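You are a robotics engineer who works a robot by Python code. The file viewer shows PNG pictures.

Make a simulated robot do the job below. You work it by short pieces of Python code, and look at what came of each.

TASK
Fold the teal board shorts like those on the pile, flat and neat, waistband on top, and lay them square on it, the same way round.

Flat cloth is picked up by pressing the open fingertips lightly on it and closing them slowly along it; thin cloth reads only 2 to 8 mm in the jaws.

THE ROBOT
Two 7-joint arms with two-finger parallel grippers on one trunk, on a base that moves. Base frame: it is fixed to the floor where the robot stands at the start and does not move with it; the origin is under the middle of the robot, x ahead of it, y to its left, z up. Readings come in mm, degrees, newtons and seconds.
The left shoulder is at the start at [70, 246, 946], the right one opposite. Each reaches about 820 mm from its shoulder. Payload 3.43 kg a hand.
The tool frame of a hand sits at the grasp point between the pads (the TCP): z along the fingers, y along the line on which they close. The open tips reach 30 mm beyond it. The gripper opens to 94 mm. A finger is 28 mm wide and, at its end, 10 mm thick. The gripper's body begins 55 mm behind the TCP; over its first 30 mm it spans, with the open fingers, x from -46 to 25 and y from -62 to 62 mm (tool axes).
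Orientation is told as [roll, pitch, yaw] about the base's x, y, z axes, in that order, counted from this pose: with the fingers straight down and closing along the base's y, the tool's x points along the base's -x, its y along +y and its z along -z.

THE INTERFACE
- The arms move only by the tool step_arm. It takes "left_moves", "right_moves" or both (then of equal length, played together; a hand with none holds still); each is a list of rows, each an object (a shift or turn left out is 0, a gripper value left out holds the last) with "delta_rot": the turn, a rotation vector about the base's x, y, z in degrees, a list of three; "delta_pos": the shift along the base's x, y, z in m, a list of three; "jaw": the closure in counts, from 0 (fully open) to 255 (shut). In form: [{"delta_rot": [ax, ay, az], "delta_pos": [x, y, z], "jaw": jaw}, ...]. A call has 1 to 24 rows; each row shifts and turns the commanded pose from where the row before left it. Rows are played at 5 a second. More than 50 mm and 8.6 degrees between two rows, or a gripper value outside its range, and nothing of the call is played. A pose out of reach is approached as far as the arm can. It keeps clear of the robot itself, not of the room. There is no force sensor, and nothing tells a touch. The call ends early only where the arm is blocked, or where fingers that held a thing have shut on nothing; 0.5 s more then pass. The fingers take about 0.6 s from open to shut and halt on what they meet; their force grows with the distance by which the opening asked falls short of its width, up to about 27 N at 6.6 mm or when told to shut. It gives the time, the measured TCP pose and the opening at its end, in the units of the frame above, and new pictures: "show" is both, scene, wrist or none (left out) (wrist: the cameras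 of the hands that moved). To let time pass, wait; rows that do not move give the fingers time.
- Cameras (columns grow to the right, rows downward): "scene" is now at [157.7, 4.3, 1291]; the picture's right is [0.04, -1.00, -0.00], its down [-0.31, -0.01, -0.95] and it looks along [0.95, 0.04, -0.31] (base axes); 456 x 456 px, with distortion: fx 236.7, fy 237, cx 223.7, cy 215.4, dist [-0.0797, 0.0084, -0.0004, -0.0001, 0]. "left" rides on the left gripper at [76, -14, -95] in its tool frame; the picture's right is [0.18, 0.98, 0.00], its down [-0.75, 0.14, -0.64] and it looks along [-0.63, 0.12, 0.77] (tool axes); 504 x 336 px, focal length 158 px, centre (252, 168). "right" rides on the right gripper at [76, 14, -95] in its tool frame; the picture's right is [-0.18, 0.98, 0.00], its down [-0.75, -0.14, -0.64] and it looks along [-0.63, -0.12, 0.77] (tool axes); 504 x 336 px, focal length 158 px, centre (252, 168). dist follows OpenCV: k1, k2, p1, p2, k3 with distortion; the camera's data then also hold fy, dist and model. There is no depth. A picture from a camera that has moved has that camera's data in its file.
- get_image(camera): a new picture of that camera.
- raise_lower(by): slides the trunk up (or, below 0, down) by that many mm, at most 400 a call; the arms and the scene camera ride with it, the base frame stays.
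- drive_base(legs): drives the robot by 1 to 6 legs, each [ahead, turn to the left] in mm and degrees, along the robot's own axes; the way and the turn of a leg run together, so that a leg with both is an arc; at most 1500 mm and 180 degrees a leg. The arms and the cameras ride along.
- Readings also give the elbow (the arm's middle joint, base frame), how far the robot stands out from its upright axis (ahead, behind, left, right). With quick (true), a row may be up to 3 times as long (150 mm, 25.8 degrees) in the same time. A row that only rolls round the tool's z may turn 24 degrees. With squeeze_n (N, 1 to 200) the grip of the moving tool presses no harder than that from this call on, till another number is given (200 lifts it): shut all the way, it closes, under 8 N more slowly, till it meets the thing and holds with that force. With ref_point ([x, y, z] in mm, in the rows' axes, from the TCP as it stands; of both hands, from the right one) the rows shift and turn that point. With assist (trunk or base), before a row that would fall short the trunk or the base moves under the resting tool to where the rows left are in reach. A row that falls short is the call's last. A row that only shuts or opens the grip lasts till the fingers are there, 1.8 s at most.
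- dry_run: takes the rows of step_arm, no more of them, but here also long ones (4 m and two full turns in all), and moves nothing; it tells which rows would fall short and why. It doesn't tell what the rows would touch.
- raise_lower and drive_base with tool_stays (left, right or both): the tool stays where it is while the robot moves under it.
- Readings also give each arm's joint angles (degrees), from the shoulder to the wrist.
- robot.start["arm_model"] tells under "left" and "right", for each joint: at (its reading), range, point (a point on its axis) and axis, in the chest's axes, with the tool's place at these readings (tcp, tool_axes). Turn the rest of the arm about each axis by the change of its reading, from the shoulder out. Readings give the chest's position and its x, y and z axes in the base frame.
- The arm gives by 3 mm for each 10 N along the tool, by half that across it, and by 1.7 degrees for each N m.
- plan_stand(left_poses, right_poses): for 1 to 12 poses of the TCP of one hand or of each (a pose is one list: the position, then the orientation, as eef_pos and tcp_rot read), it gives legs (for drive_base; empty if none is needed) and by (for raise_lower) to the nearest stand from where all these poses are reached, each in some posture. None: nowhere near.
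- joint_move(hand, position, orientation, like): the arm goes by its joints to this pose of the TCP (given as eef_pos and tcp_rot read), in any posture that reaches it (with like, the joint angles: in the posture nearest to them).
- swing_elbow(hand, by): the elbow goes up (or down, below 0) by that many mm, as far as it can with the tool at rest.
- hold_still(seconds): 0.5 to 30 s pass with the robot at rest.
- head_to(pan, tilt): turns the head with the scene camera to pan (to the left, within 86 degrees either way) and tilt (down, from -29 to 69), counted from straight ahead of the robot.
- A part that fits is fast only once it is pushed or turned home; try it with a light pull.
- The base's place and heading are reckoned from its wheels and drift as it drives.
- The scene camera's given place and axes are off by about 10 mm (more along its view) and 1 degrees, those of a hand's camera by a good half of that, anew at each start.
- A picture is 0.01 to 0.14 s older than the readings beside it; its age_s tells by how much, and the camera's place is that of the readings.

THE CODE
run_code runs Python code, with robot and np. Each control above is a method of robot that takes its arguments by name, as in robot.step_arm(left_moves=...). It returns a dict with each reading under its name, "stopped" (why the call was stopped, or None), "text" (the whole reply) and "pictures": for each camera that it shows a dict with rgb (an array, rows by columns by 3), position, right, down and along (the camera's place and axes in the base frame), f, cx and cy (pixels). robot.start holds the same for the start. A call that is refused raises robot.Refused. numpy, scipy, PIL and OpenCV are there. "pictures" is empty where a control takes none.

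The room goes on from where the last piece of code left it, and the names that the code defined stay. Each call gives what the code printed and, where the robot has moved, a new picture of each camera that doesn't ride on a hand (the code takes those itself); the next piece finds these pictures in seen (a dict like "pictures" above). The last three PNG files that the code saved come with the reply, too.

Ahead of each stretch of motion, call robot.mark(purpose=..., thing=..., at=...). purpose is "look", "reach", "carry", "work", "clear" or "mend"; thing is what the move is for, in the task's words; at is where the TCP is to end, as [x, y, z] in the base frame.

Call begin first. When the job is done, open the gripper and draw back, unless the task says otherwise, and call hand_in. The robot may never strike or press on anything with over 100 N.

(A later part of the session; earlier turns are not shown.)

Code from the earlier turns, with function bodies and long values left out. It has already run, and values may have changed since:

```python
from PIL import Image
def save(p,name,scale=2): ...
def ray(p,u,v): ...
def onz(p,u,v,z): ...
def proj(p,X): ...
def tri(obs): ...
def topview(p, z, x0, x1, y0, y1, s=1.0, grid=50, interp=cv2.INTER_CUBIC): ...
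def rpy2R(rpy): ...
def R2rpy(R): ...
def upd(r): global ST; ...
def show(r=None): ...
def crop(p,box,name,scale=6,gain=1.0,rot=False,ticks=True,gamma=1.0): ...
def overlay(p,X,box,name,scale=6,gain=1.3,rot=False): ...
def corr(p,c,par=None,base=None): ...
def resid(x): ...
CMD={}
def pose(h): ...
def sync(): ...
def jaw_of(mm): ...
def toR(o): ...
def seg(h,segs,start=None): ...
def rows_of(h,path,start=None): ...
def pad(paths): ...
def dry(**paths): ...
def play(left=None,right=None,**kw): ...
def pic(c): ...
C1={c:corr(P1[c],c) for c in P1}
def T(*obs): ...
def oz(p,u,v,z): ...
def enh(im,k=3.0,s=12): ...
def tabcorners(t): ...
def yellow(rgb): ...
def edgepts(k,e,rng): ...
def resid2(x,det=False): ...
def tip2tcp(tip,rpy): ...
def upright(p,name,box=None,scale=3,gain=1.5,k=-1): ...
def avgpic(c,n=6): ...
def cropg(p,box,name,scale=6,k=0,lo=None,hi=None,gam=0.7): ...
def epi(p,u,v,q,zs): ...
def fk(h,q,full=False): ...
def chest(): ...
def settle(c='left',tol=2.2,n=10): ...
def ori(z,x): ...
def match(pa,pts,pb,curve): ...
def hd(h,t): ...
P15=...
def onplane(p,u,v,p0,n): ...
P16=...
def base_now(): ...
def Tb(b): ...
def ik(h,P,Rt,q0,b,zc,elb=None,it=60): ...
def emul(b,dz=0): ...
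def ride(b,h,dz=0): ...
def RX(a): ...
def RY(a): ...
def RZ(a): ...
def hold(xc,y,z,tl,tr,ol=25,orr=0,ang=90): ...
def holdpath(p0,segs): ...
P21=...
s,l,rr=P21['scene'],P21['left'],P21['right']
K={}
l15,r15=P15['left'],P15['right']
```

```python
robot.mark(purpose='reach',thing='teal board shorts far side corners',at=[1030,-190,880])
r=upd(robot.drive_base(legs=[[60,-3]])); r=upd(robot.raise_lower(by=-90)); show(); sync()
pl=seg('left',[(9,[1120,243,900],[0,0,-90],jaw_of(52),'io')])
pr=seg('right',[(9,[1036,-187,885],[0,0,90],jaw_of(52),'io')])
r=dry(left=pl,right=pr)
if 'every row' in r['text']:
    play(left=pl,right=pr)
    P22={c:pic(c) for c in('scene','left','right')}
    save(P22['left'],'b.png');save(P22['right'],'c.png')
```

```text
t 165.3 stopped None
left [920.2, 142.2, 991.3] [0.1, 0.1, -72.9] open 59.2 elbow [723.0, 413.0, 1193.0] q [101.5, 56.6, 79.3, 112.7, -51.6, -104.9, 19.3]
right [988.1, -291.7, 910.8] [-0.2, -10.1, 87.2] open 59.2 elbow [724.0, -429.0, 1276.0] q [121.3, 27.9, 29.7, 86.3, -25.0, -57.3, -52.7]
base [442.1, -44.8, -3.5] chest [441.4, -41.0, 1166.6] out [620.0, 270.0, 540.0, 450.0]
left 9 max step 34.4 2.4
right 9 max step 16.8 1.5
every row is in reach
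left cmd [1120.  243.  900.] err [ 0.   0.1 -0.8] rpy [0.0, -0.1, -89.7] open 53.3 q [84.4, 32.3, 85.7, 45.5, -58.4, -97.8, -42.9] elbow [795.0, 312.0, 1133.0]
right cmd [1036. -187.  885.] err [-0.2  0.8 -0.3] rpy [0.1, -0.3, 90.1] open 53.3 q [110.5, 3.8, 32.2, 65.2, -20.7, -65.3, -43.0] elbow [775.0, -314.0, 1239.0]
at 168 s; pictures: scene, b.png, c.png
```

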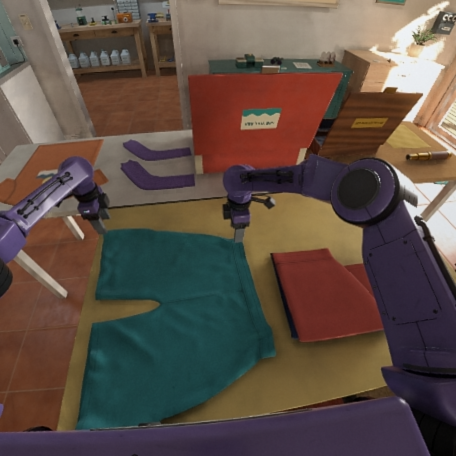

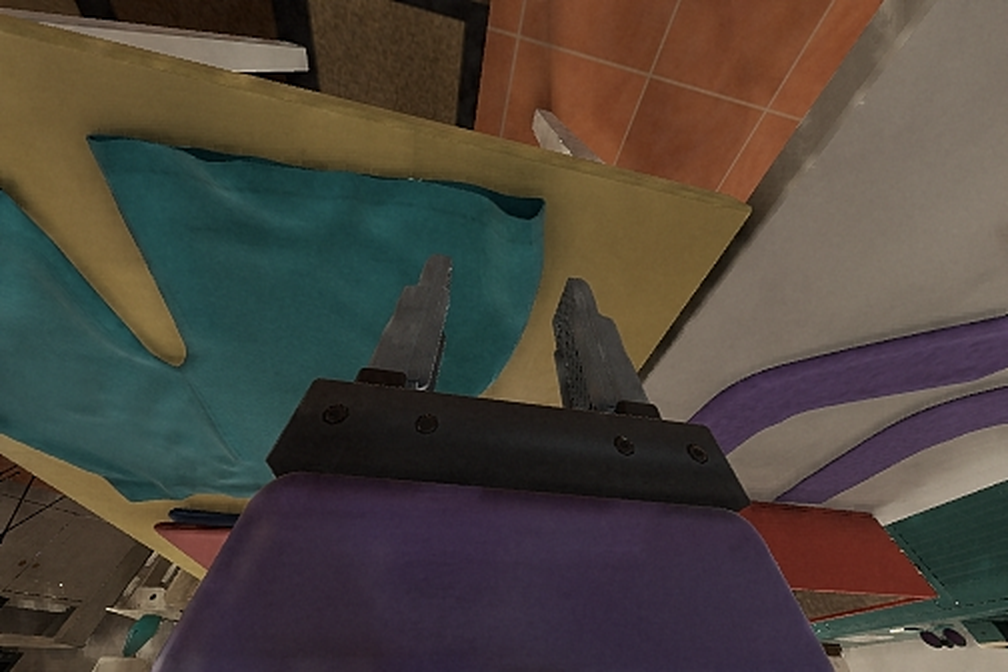

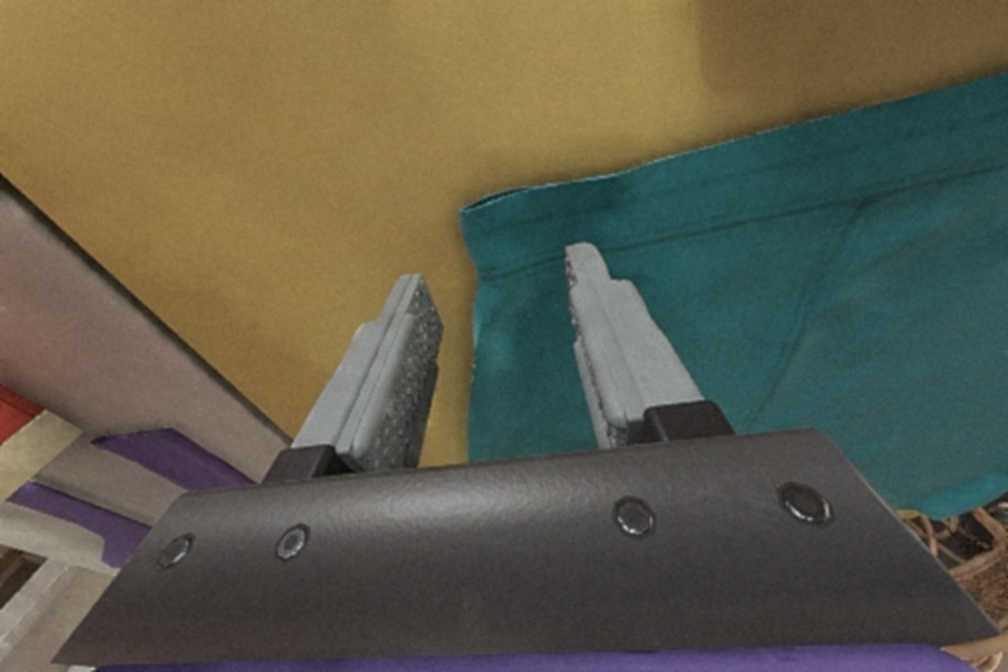

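```python
s2,l2,r2=P22['scene'],P22['left'],P22['right']
print('waist',T((r2,229.5,105.5),(rr,192.5,113.5)),T((r2,229.5,105.5),(s2,243,241)))
print('hem out',T((l2,271.5,100),(l,377.5,116)),'hem in',T((l2,44,68.5),(l,293.5,56)),T((l2,44,68.5),(s2,97,299)))
print('crotch',T((l2,90,183),(s2,160,305)),T((l2,90,183),(l,233,123.5)))
print('table corner',T((l2,375.5,104.5),(l,410,131)))
Image.fromarray(topview(l2,806,1040,1200,150,310,5,20)).save('a.png')
Image.fromarray(topview(r2,803,960,1120,-260,-100,5,20)).save('b.png')
Image.fromarray(topview(s2,801,520,1220,-450,380,1.2,50)).save('c.png')
```

```text
waist (array([1052.7, -202.8,  798.9]), [0.5, 0.5]) (array([1046. , -208.3,  794.3]), [9.8, 9.8])
hem out (array([1137.2,  268.4,  814.3]), [2.6, 2.6]) hem in (array([893.9, 252.8, 803.5]), [0.5, 0.5]) (array([889.7, 250.9, 799.5]), [0.0, 0.0])
crotch (array([852.4,  64.5, 796.4]), [3.5, 3.5]) (array([856.5,  64.7, 798.3]), [0.7, 0.7])
table corner (array([1264. ,  287.1,  800.5]), [0.7, 0.7])
at 168 s; pictures: a.png, b.png, c.png
```

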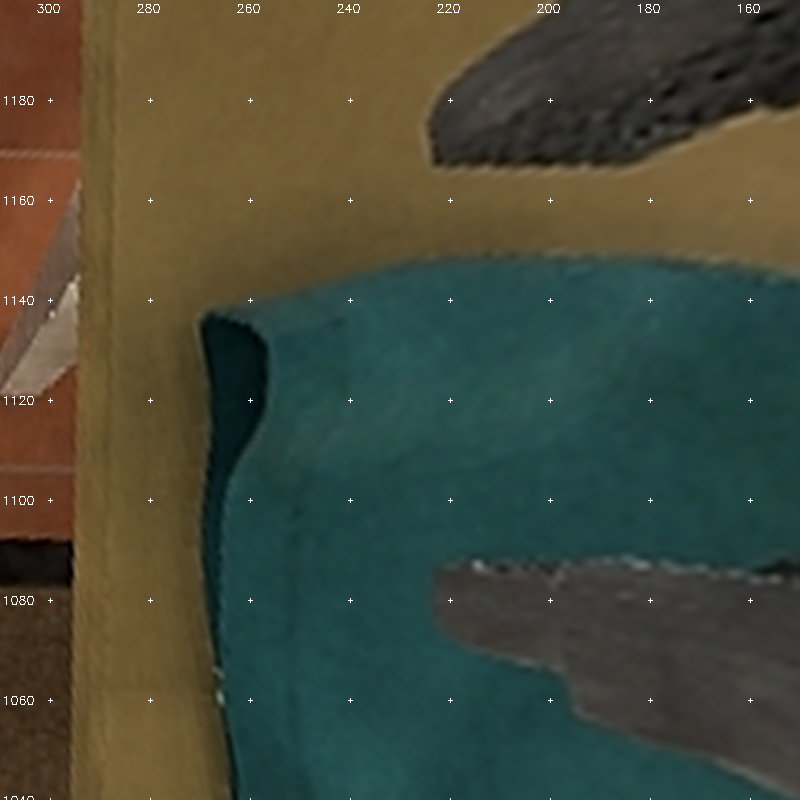

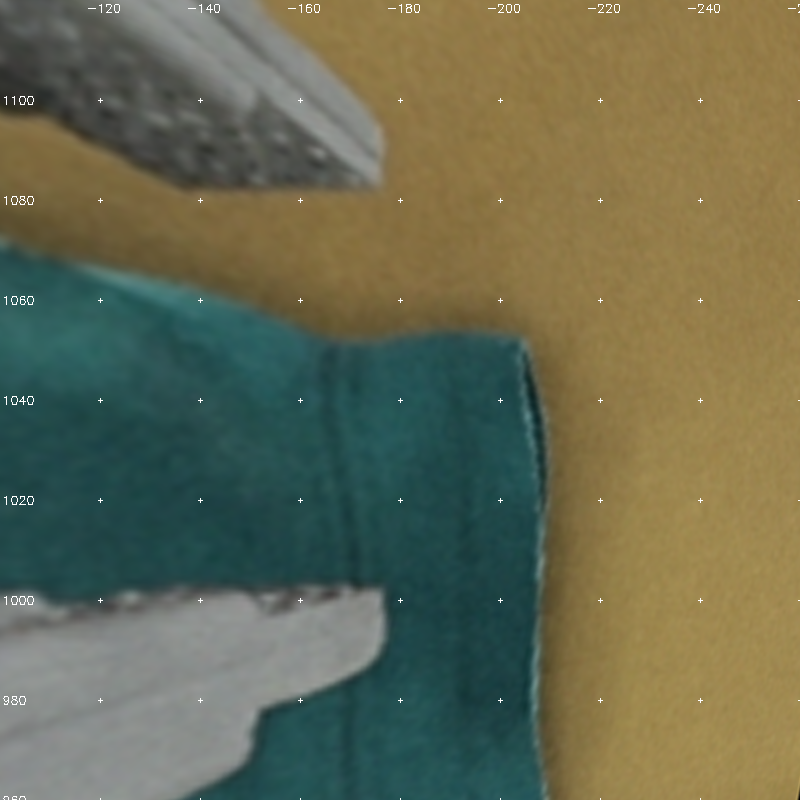

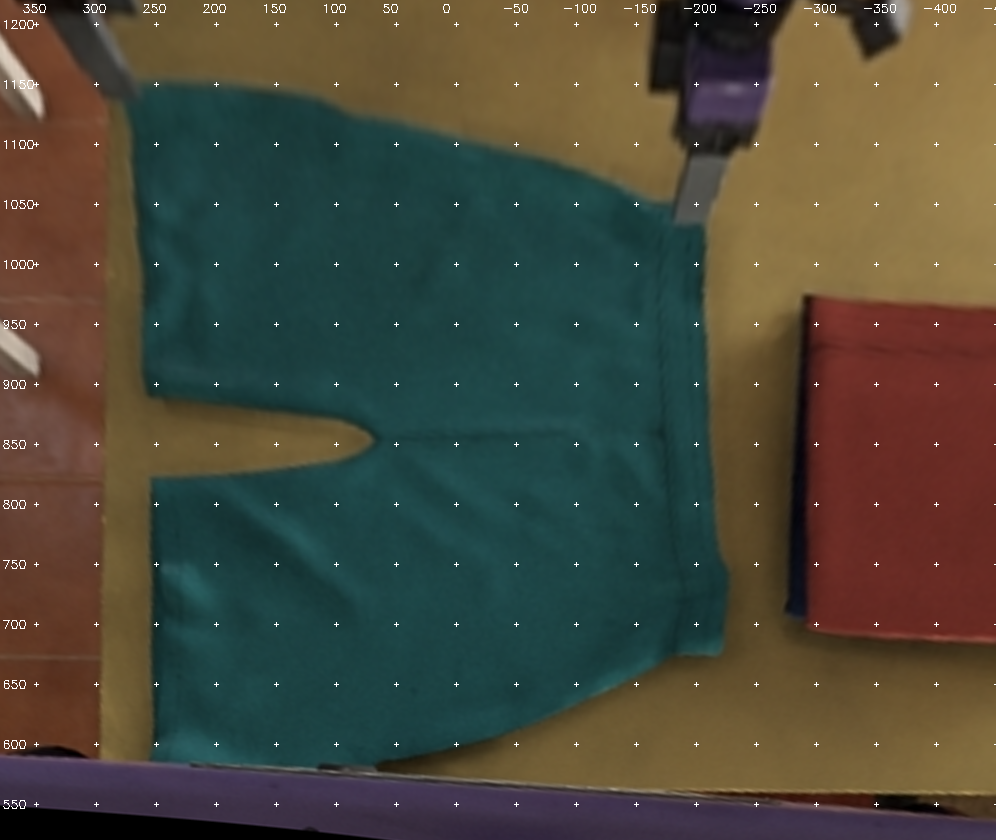

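```python
pl=seg('left',[(5,[1131,244,835],[0,0,-90],None,'o')])
pr=seg('right',[(5,[1038.5,-187,835],[0,0,90],None,'o')])
play(left=pl,right=pr)
P23={c:pic(c) for c in('left','right')}
crop(P23['left'],(150,70,370,215),'a.png',5,1.8);crop(P23['right'],(150,70,370,235),'b.png',5,1.6)
```

```text
left cmd [1131.  244.  835.] err [ 0.8 -0.2  0. ] rpy [0.1, -0.1, -89.7] open 53.3 q [78.2, 21.7, 84.4, 26.0, -59.1, -90.2, -54.9] elbow [806.0, 261.0, 1101.0]
right cmd [1038.5 -187.   835. ] err [ 0.3  0.2 -0.1] rpy [0.0, -0.3, 90.1] open 53.3 q [103.4, 1.9, 30.8, 59.7, -22.2, -61.9, -45.2] elbow [783.0, -305.0, 1203.0]
at 170 s; pictures: scene, a.png, b.png
```

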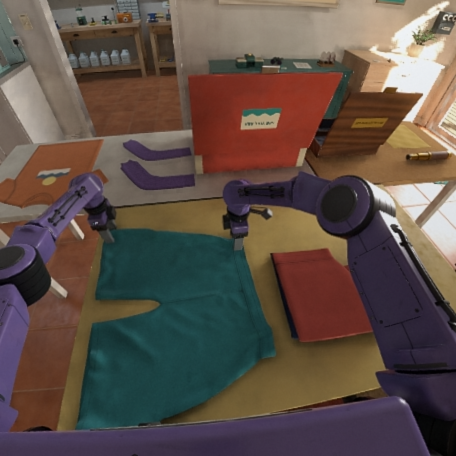

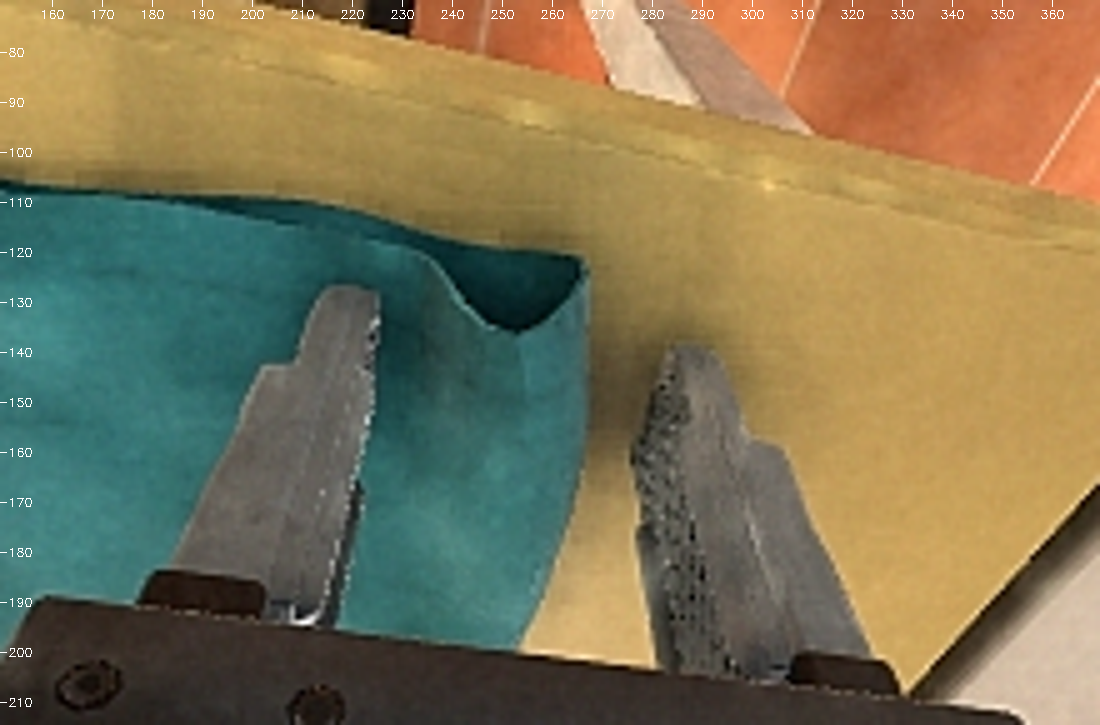

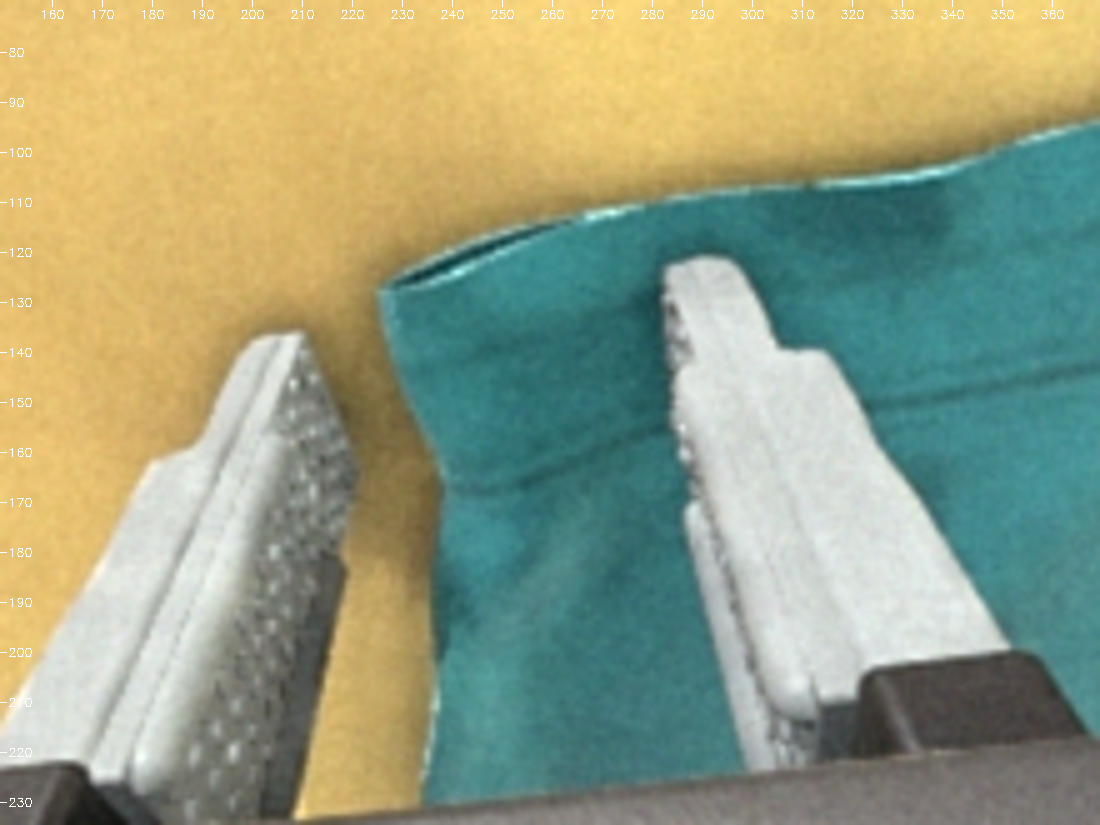

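```python
play(left=seg('left',[(1,[1131,244,830],None,None)]),right=seg('right',[(1,[1038.5,-187,830],None,None)]))
```

```text
left cmd [1131.  244.  830.] err [0.5 0.  3.5] rpy [0.1, 0.0, -89.7] open 53.3 q [77.8, 20.5, 84.3, 23.9, -58.9, -90.1, -55.9] elbow [807.0, 256.0, 1099.0]
right cmd [1038.5 -187.   830. ] err [0.2 0.3 3.1] rpy [0.0, -0.3, 90.1] open 52.9 q [102.8, 1.7, 30.8, 59.0, -22.1, -62.0, -45.4] elbow [783.0, -304.0, 1200.0]
at 171 s; pictures: scene
```

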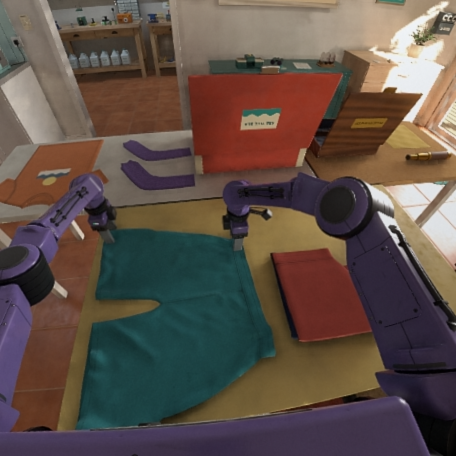

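```python
robot.mark(purpose='reach',thing='teal board shorts far side corners',at=[1019,-187,831])
play(left=seg('left',[(7,[1111,244,831],None,255),(1,None,None,255)]),right=seg('right',[(7,[1018.5,-187,831],None,255),(1,None,None,255)]))
P24={c:pic(c) for c in('left','right')}
crop(P24['left'],(150,70,370,215),'a.png',5,1.8);crop(P24['right'],(150,70,370,235),'b.png',5,1.6)
```

```text
left cmd [1111.  244.  831.] err [ 1.6 -0.3  2.9] rpy [0.3, 0.0, -90.1] open 6.3 q [78.3, 30.6, 84.7, 42.6, -62.4, -89.0, -47.8] elbow [794.0, 305.0, 1104.0]
right cmd [1018.5 -187.   831. ] err [0.4 1.2 2.2] rpy [-0.2, -0.2, 90.1] open 7.0 q [106.7, 2.6, 29.4, 67.2, -24.1, -57.2, -43.7] elbow [780.0, -309.0, 1219.0]
at 173 s; pictures: scene, a.png, b.png
```

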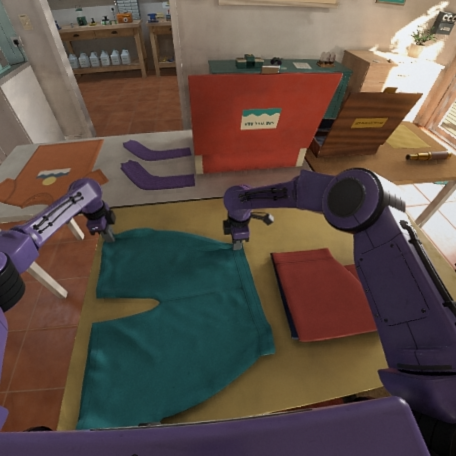

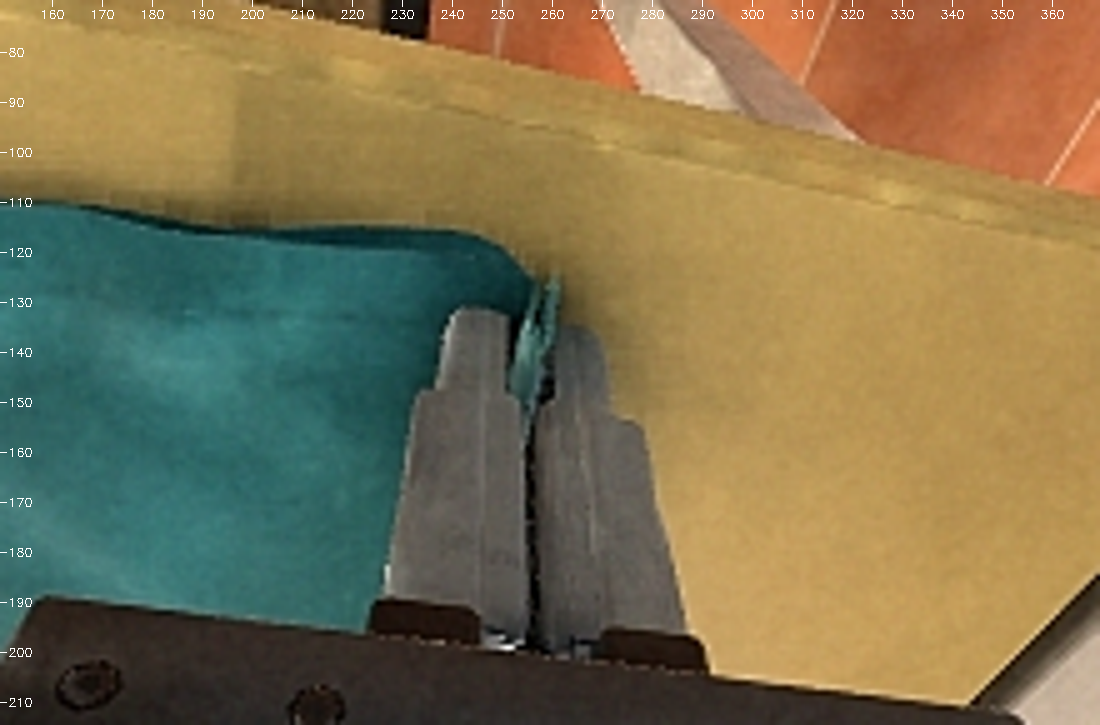

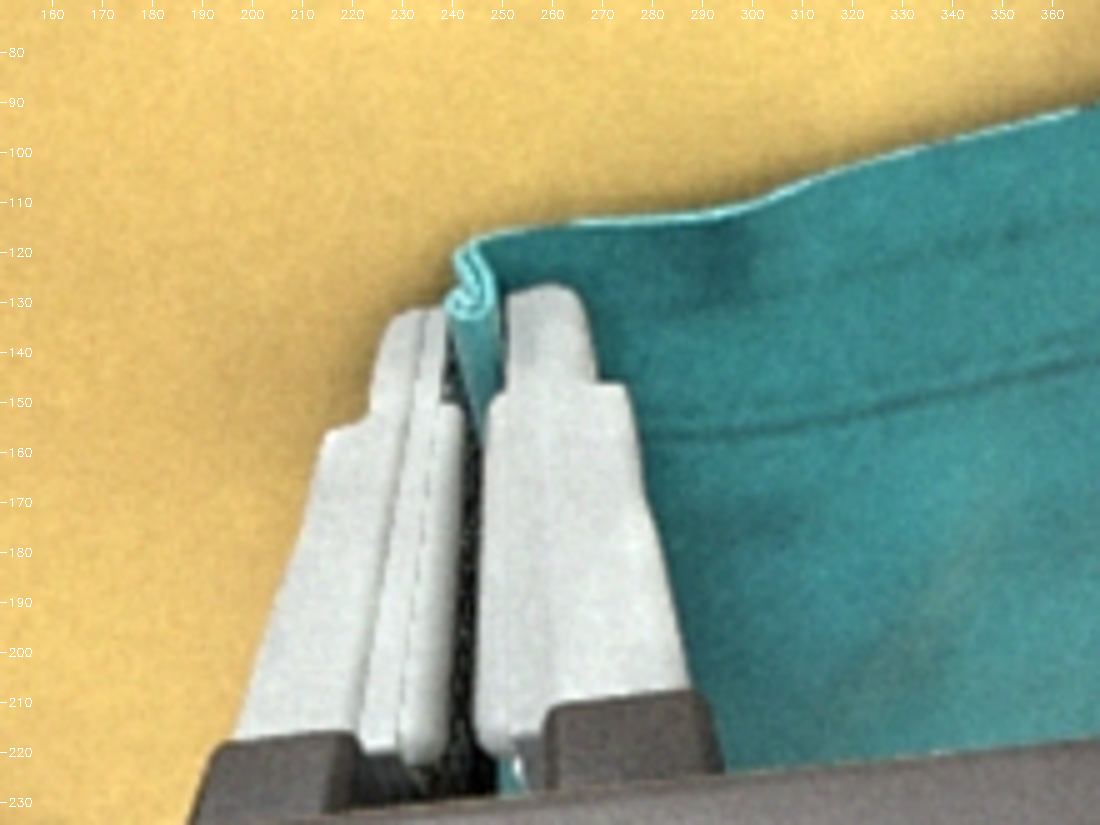

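```python
def arc(p0,p1,h,n,rising=True,ex=1.5,ease='i'):
    """quarter superellipse between p0 and p1 (xy), base z given by the low end"""
    out=[]
    th=np.linspace(0,np.pi/2,400);u=1-np.cos(th)**(2/ex);w=np.sin(th)**(2/ex)
    if not rising: u,w=1-u[::-1],w[::-1]
    sl=np.concatenate([[0],np.cumsum(np.hypot(np.diff(u),np.diff(w)))]);sl/=sl[-1]
    zb=p0[2] if rising else p1[2]
    for i in range(1,n+1):
        t=i/n
        if ease=='io': t=0.5*t+0.5*(0.5-0.5*np.cos(np.pi*t))
        elif ease=='o': t=0.5*t+0.5*np.sin(np.pi/2*t)
        elif ease=='i': t=0.5*t+0.5*(1-np.cos(np.pi/2*t))
        a,b=np.interp(t,sl,u),np.interp(t,sl,w)
        out.append(np.array([p0[0]+(p1[0]-p0[0])*a,p0[1]+(p1[1]-p0[1])*a,zb+h*b]))
    return out
pl=[(p,CMD['left'][1],255) for p in arc([1111,244,833],[860,238,0],248,15,ease='io')]
pr=[(p,CMD['right'][1],255) for p in arc([1018.5,-187,833],[861,-193,0],148,15,ease='io')]
print([int(np.linalg.norm(a[0]-b[0])) for a,b in zip(pl,pr)])
r=dry(left=pl,right=pr)
if 'every row' in r['text']:
    robot.mark(purpose='work',thing='teal board shorts, leg onto leg',at=[861,-193,981])
    play(left=pl,right=pr)
    P25={c:pic(c) for c in('scene','left','right')}
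    save(P25['scene'],'a.png');save(P25['left'],'b.png');save(P25['right'],'c.png')
```

```text
[440, 440, 440, 439, 439, 439, 439, 439, 439, 440, 440, 441, 441, 442, 442]
left 15 max step 31.7 0.0
right 15 max step 19.4 0.0
every row is in reach
left cmd [ 860.  238. 1081.] err [ 0.1  0.1 -0.1] rpy [0.2, 0.1, -90.1] open 5.9 q [116.3, 77.9, 80.8, 123.5, -32.3, -125.5, 4.2] elbow [628.0, 471.0, 1197.0]
right cmd [ 861. -193.  981.] err [ 0.   0.8 -0.6] rpy [-0.1, -0.2, 90.1] open 7.0 q [146.6, 14.1, 29.4, 116.9, -25.1, -52.5, -31.2] elbow [669.0, -359.0, 1385.0]
at 178 s; pictures: scene, a.png, b.png, c.png
```

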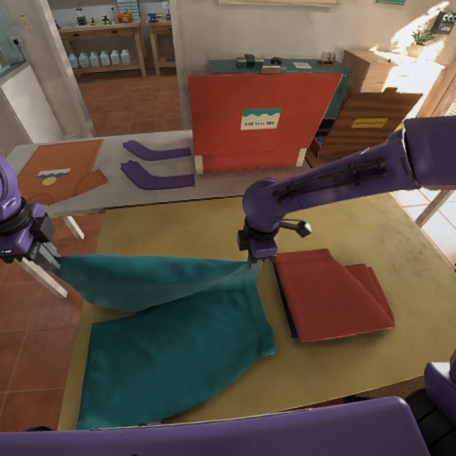

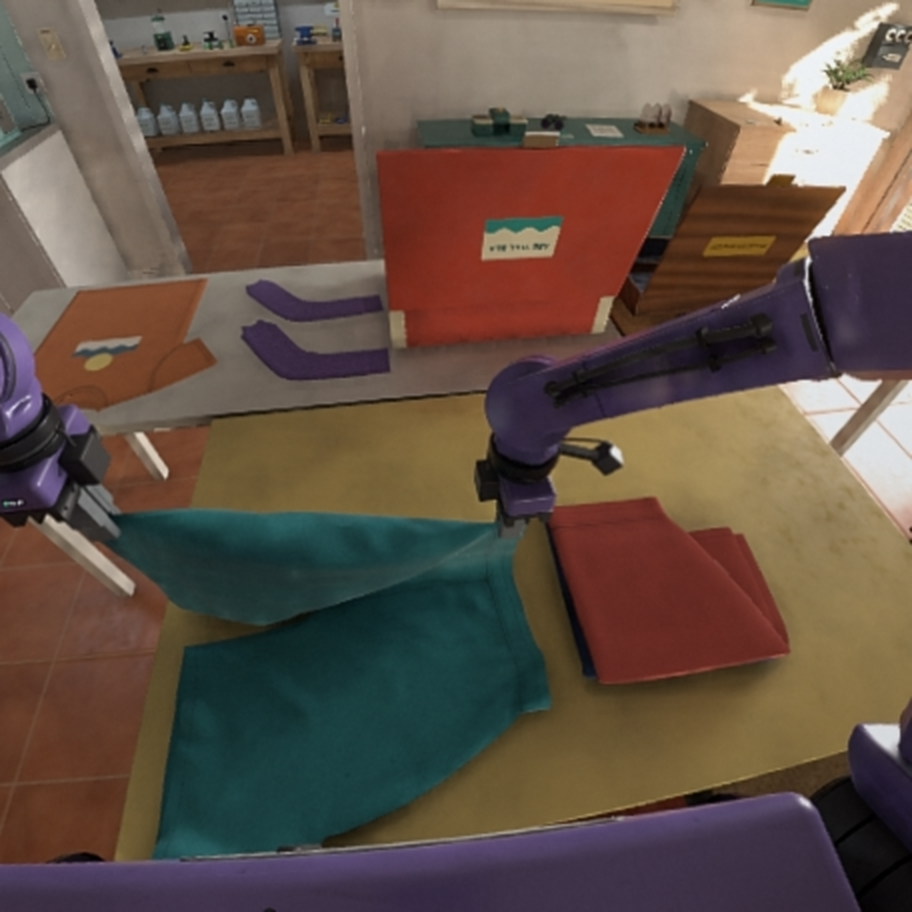

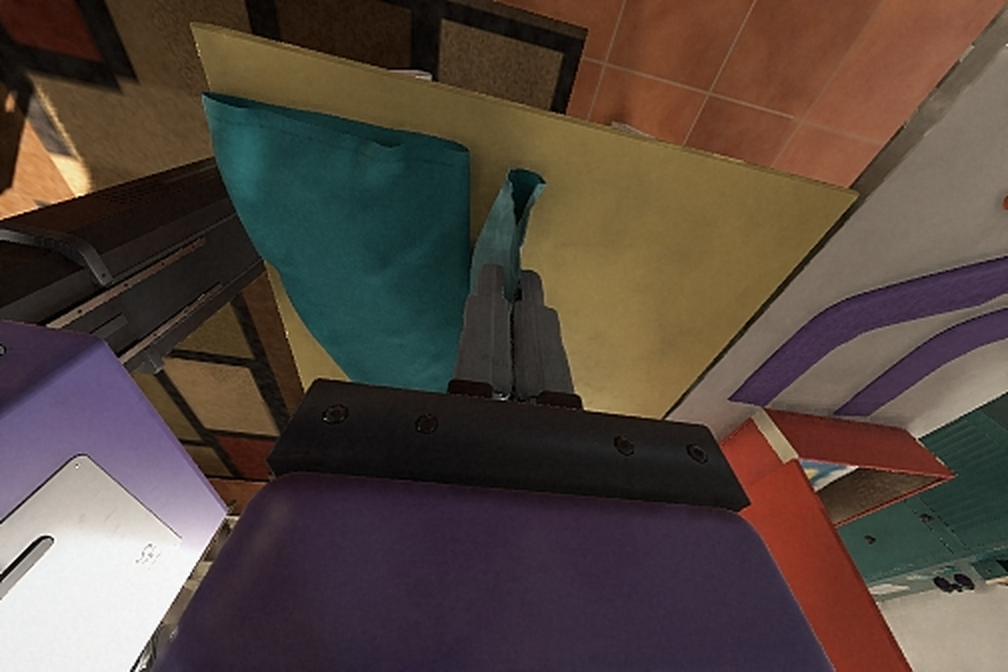

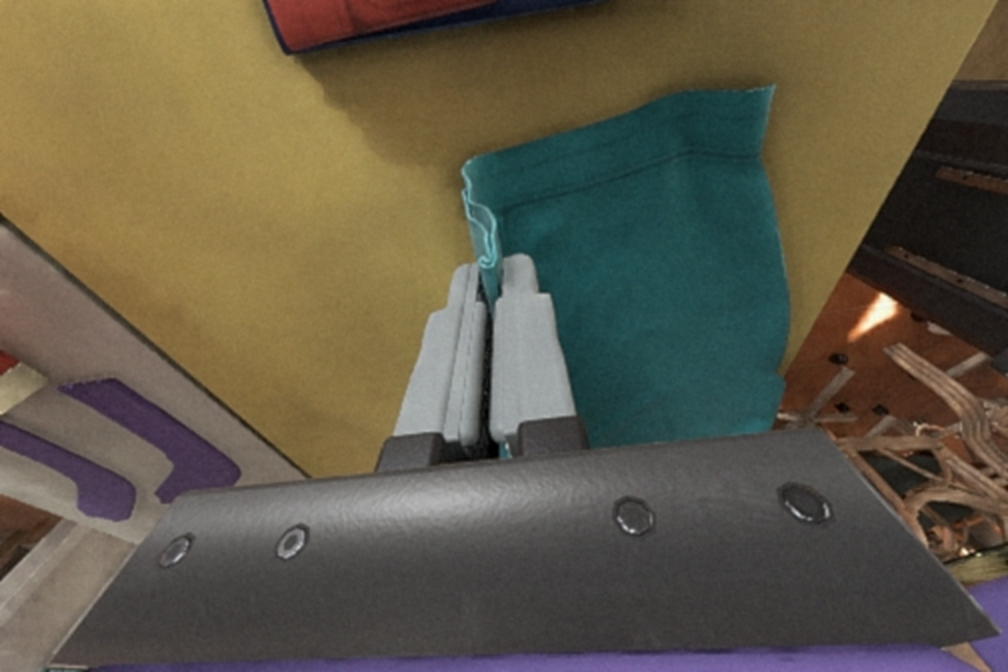

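```python
r=upd(robot.drive_base(legs=[[-165,0]],tool_stays='both')); show()
for h in('left','right'): print(pose(h)[0]-CMD[h][0])
sync()
P26={c:pic(c) for c in('scene','left','right')}
Image.fromarray(topview(P26['left'],806,520,940,40,340,2.6,20)).save('a.png')
Image.fromarray(topview(P26['right'],808,560,940,-300,0,2.6,20)).save('b.png')
Image.fromarray(topview(P26['scene'],806,520,1220,-450,380,1.2,50)).save('c.png')
```

```text
t 181.6 stopped None
left [861.0, 238.6, 1080.5] [0.0, 0.1, -89.7] open 5.9 elbow [573.9, 405.0, 1213.0] q [105.1, 51.1, 85.4, 82.5, -39.6, -121.9, -12.4]
right [861.3, -191.6, 979.5] [0.0, -0.2, 90.2] open 7.0 elbow [583.0, -322.0, 1300.0] q [123.5, 8.3, 32.7, 73.0, -15.4, -72.9, -41.6]
base [275.7, -25.1, -3.7] chest [277.3, -29.3, 1166.6] out [650.0, 270.0, 520.0, 350.0]
[ 1.   0.6 -0.5]
[ 0.3  1.4 -1.5]
at 182 s; pictures: scene, a.png, b.png, c.png
```

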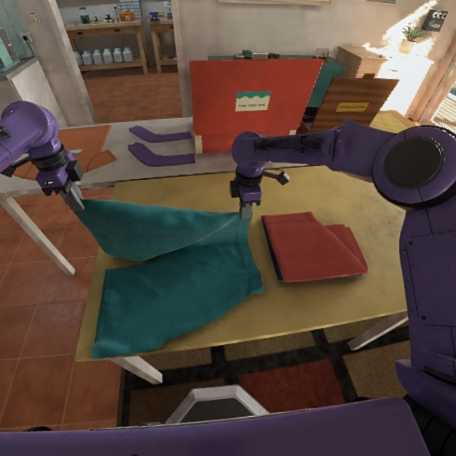

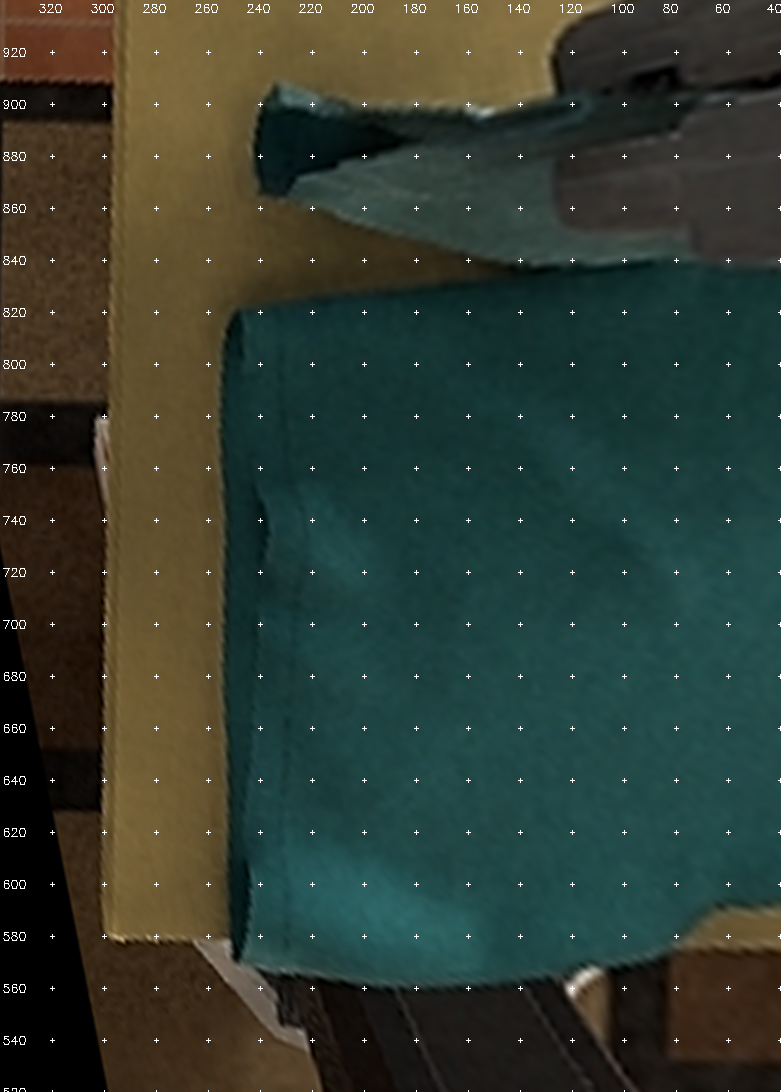

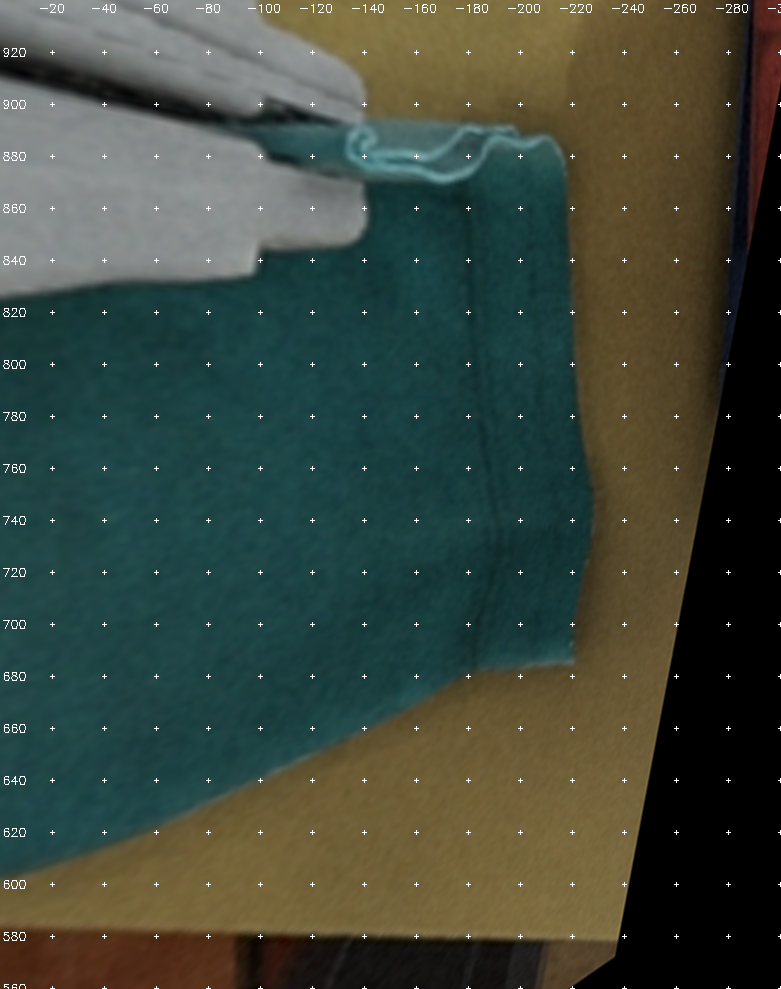

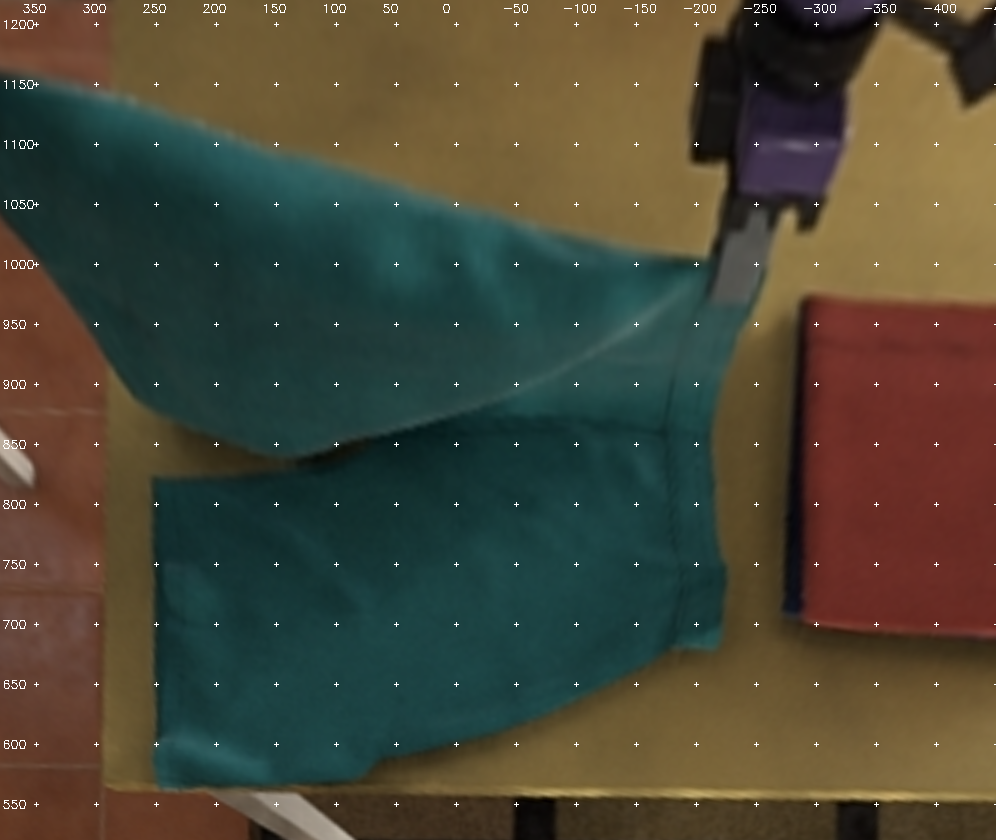

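```python
pl=[(p,rpy2R([0,0,-90]),255) for p in arc([861,238.6,0],[602,226,852],228,15,False,1.7,ease='io')]
pr=[(p,rpy2R([0,0,90]),255) for p in arc([861.3,-191.6,0],[717,-202,846],133,15,False,1.7,ease='io')]
print([int(np.linalg.norm(a[0]-b[0])) for a,b in zip(pl,pr)])
print([int(np.hypot(a[0][0]-858,a[0][2]-833)) for a in pl],[int(np.hypot(a[0][0]-865,a[0][2]-833)) for a in pr])
r=dry(left=pl,right=pr)
if 'every row' in r['text']:
    robot.mark(purpose='work',thing='teal board shorts, leg onto leg',at=[717,-202,846])
    play(left=pl,right=pr)
    P27={c:pic(c) for c in('scene','left','right')}
    Image.fromarray(topview(P27['scene'],810,520,1020,-350,380,1.5,50)).save('a.png');save(P27['left'],'b.png');save(P27['right'],'c.png')
```

```text
[441, 441, 441, 440, 440, 440, 440, 441, 441, 441, 442, 442, 443, 443, 443]
[246, 244, 242, 240, 239, 238, 239, 241, 244, 247, 250, 253, 255, 256, 256] [145, 145, 144, 143, 142, 142, 142, 142, 143, 144, 146, 147, 148, 148, 148]
left 15 max step 31.8 0.3
right 15 max step 18.1 0.3
every row is in reach
left cmd [602. 226. 852.] err [ 0.  -0.2  0. ] rpy [0.1, 0.1, -90.2] open 5.9 q [89.0, 85.1, 62.9, 140.7, -87.5, -86.5, -2.0] elbow [433.0, 494.0, 1147.0]
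right cmd [ 717. -202.  846.] err [-0.4 -0.1  0.4] rpy [0.0, -0.1, 90.1] open 7.0 q [126.8, 7.2, 21.4, 108.5, -38.1, -34.1, -34.6] elbow [576.0, -321.0, 1313.0]
at 186 s; pictures: scene, a.png, b.png, c.png
```

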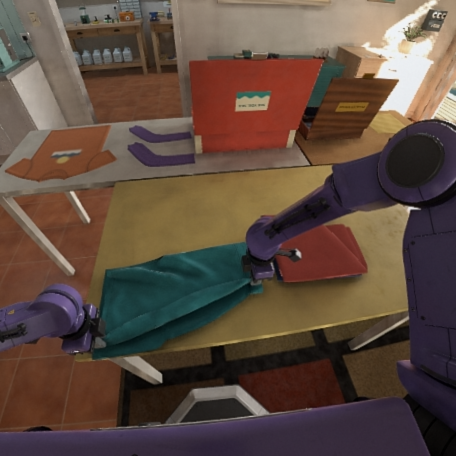

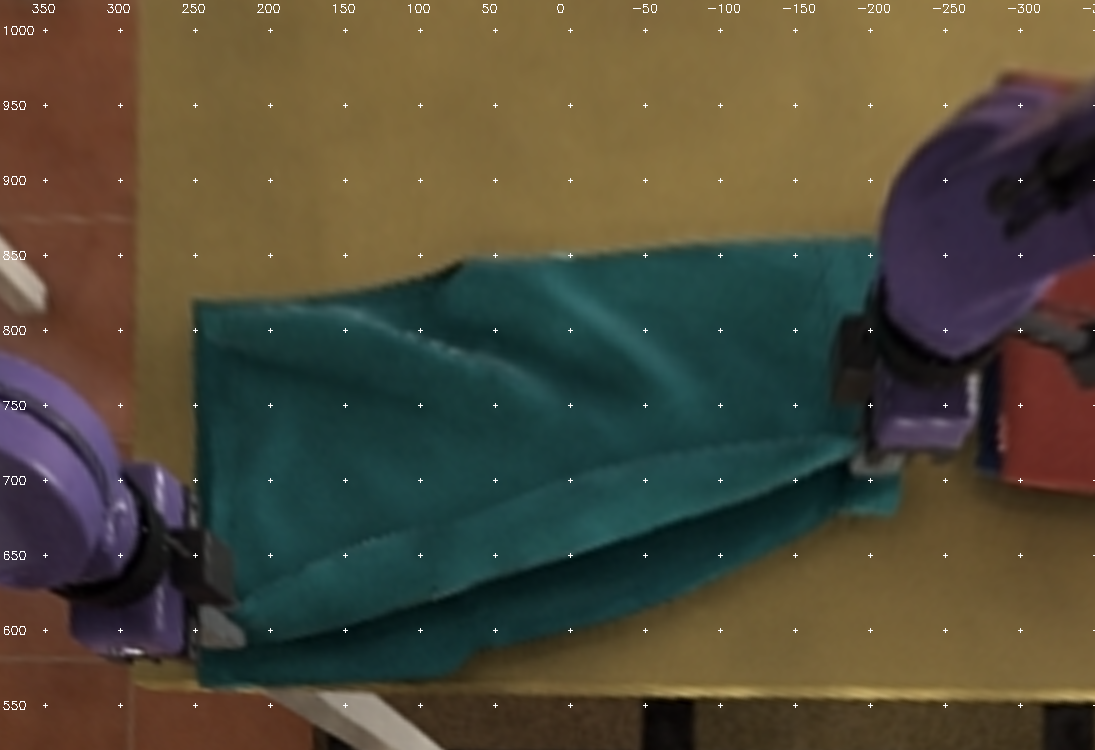

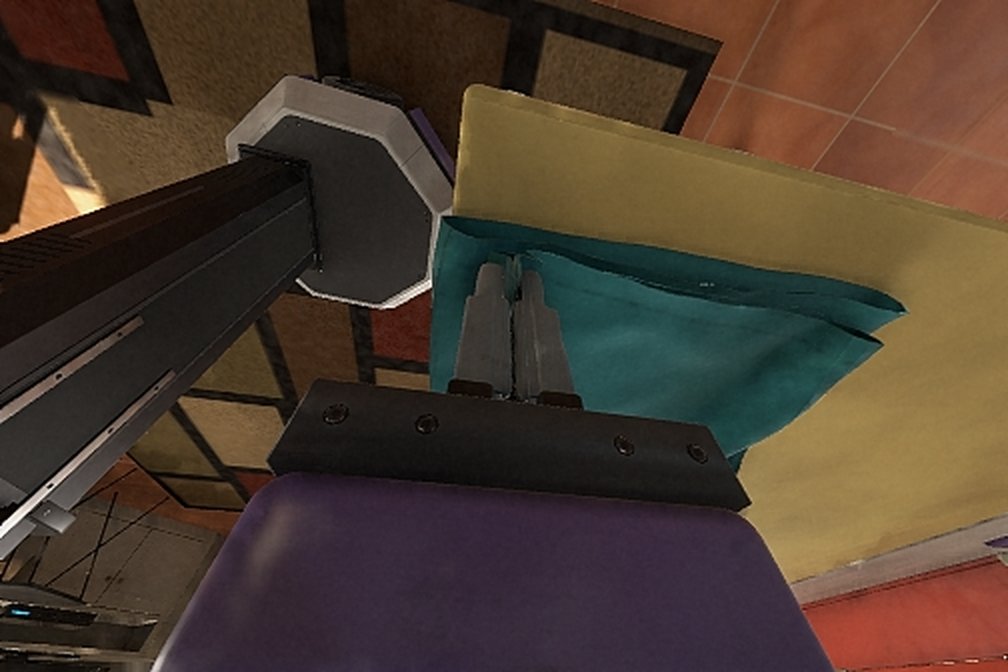

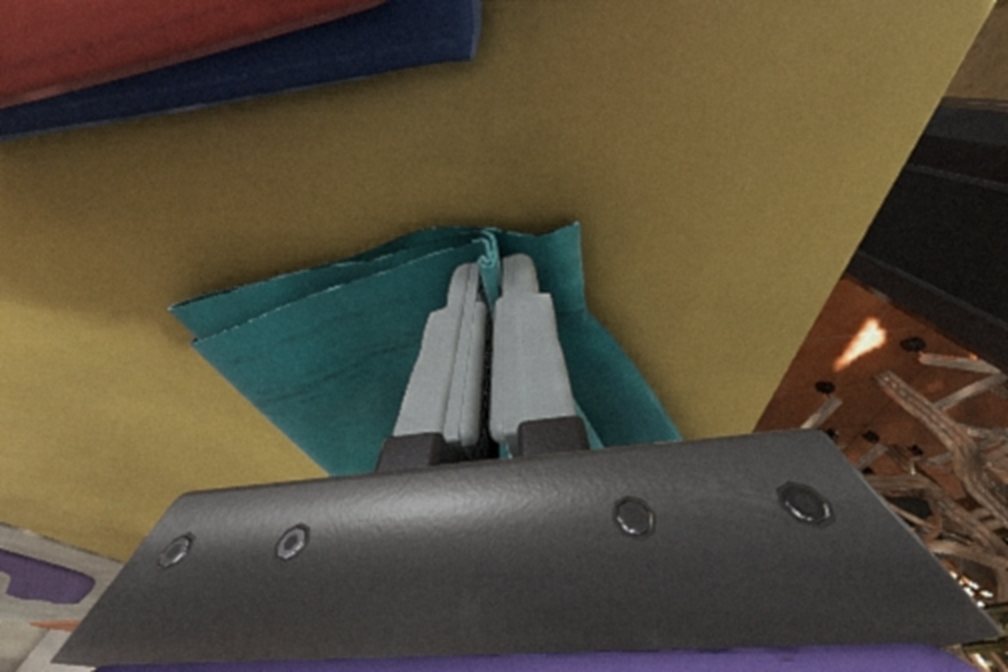

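```python
robot.mark(purpose='work',thing='teal board shorts, leg onto leg',at=[700,-202,842])
r=upd(robot.raise_lower(by=80,tool_stays='both')); sync()
RLt=RY(-22)@rpy2R([0,0,-90]);RRt=RY(-30)@rpy2R([0,0,90]);print(RLt[:,2],RRt[:,2])
tL=np.array([598,226,823.]);tR=np.array([715,-202,819.])
pl=seg('left',[(5,tL-30*RLt[:,2],RLt,None,'io'),(3,tL-30*RLt[:,2]+[-4,0,6],None,jaw_of(42)),(5,tL-30*RLt[:,2]+[-30,0,75],None,None,'i')])
pr=seg('right',[(5,tR-30*RRt[:,2],RRt,None,'io'),(3,tR-30*RRt[:,2]+[-4,0,9],None,jaw_of(42)),(5,tR-30*RRt[:,2]+[-40,0,75],None,None,'i')])
r=dry(left=pl,right=pr)
```

```text
[ 0.4  0.  -0.9] [ 0.5  0.  -0.9]
left 13 max step 18.8 5.6
right 13 max step 19.1 7.6
left hand would fall short: row 9, 10, 11, 12, 13 (row 9: joint 4 at its end (1 is at the shoulder); short by 6.0 mm and 0.0 degrees; the last pose is in reach with the trunk moved by -400.0 mm; with assist the robot looks for a place from which the rows are in reach)
at 187 s; pictures: scene
```

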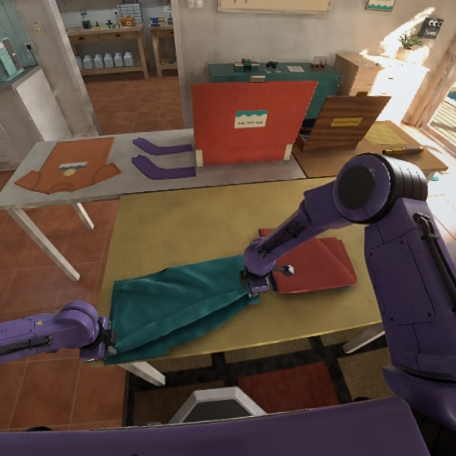

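```python
pl=seg('left',[(5,tL-30*RLt[:,2],RLt,None,'io'),(3,tL-30*RLt[:,2]+[-4,0,6],None,jaw_of(42)),(3,[586,285,872],RY(-16)@rpy2R([0,0,-90]),None,'i'),(4,[660,300,940],[0,0,-90],None)])
pr=seg('right',[(5,tR-30*RRt[:,2],RRt,None,'io'),(3,tR-30*RRt[:,2]+[-4,0,9],None,jaw_of(42)),(3,[672,-215,900],RY(-20)@rpy2R([0,0,90]),None,'i'),(4,[690,-240,950],[0,0,90],None)])
r=dry(left=pl,right=pr)
if 'every row' in r['text']:
    play(left=pl[:5],right=pr[:5])
    robot.mark(purpose='clear',thing='teal board shorts',at=[690,-240,950])
    play(left=pl[5:],right=pr[5:])
    P28={c:pic(c) for c in('scene','left','right')}
    Image.fromarray(topview(P28['scene'],810,520,1020,-350,380,1.5,50)).save('a.png');save(P28['left'],'b.png');save(P28['right'],'c.png')
```

```text
left 15 max step 25.4 5.6
right 15 max step 22.3 7.6
every row is in reach
left cmd [586.8 226.  850.8] err [-0.4  0.3  0.2] rpy [22.0, -0.4, -89.9] open 2.6 q [69.0, 84.1, 55.1, 141.1, -147.0, -67.2, 17.2] elbow [426.0, 494.0, 1206.0]
right cmd [ 700. -202.  845.] err [0.1 0.  0.5] rpy [-29.9, 0.2, 89.8] open 7.0 q [104.2, 21.3, 29.0, 118.9, -136.3, -55.7, 53.3] elbow [597.0, -389.0, 1283.0]
left cmd [660. 300. 940.] err [0.  0.  0.8] rpy [-0.3, -0.3, -89.9] open 41.8 q [84.6, 89.8, 73.8, 127.6, -77.9, -86.8, -21.2] elbow [411.0, 499.0, 1230.0]
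right cmd [ 690. -240.  950.] err [0.3 0.9 0.6] rpy [0.1, 0.1, 89.8] open 41.8 q [129.4, 24.6, 25.2, 117.3, -55.1, -44.6, -22.2] elbow [547.0, -404.0, 1391.0]
at 192 s; pictures: scene, a.png, b.png, c.png
```

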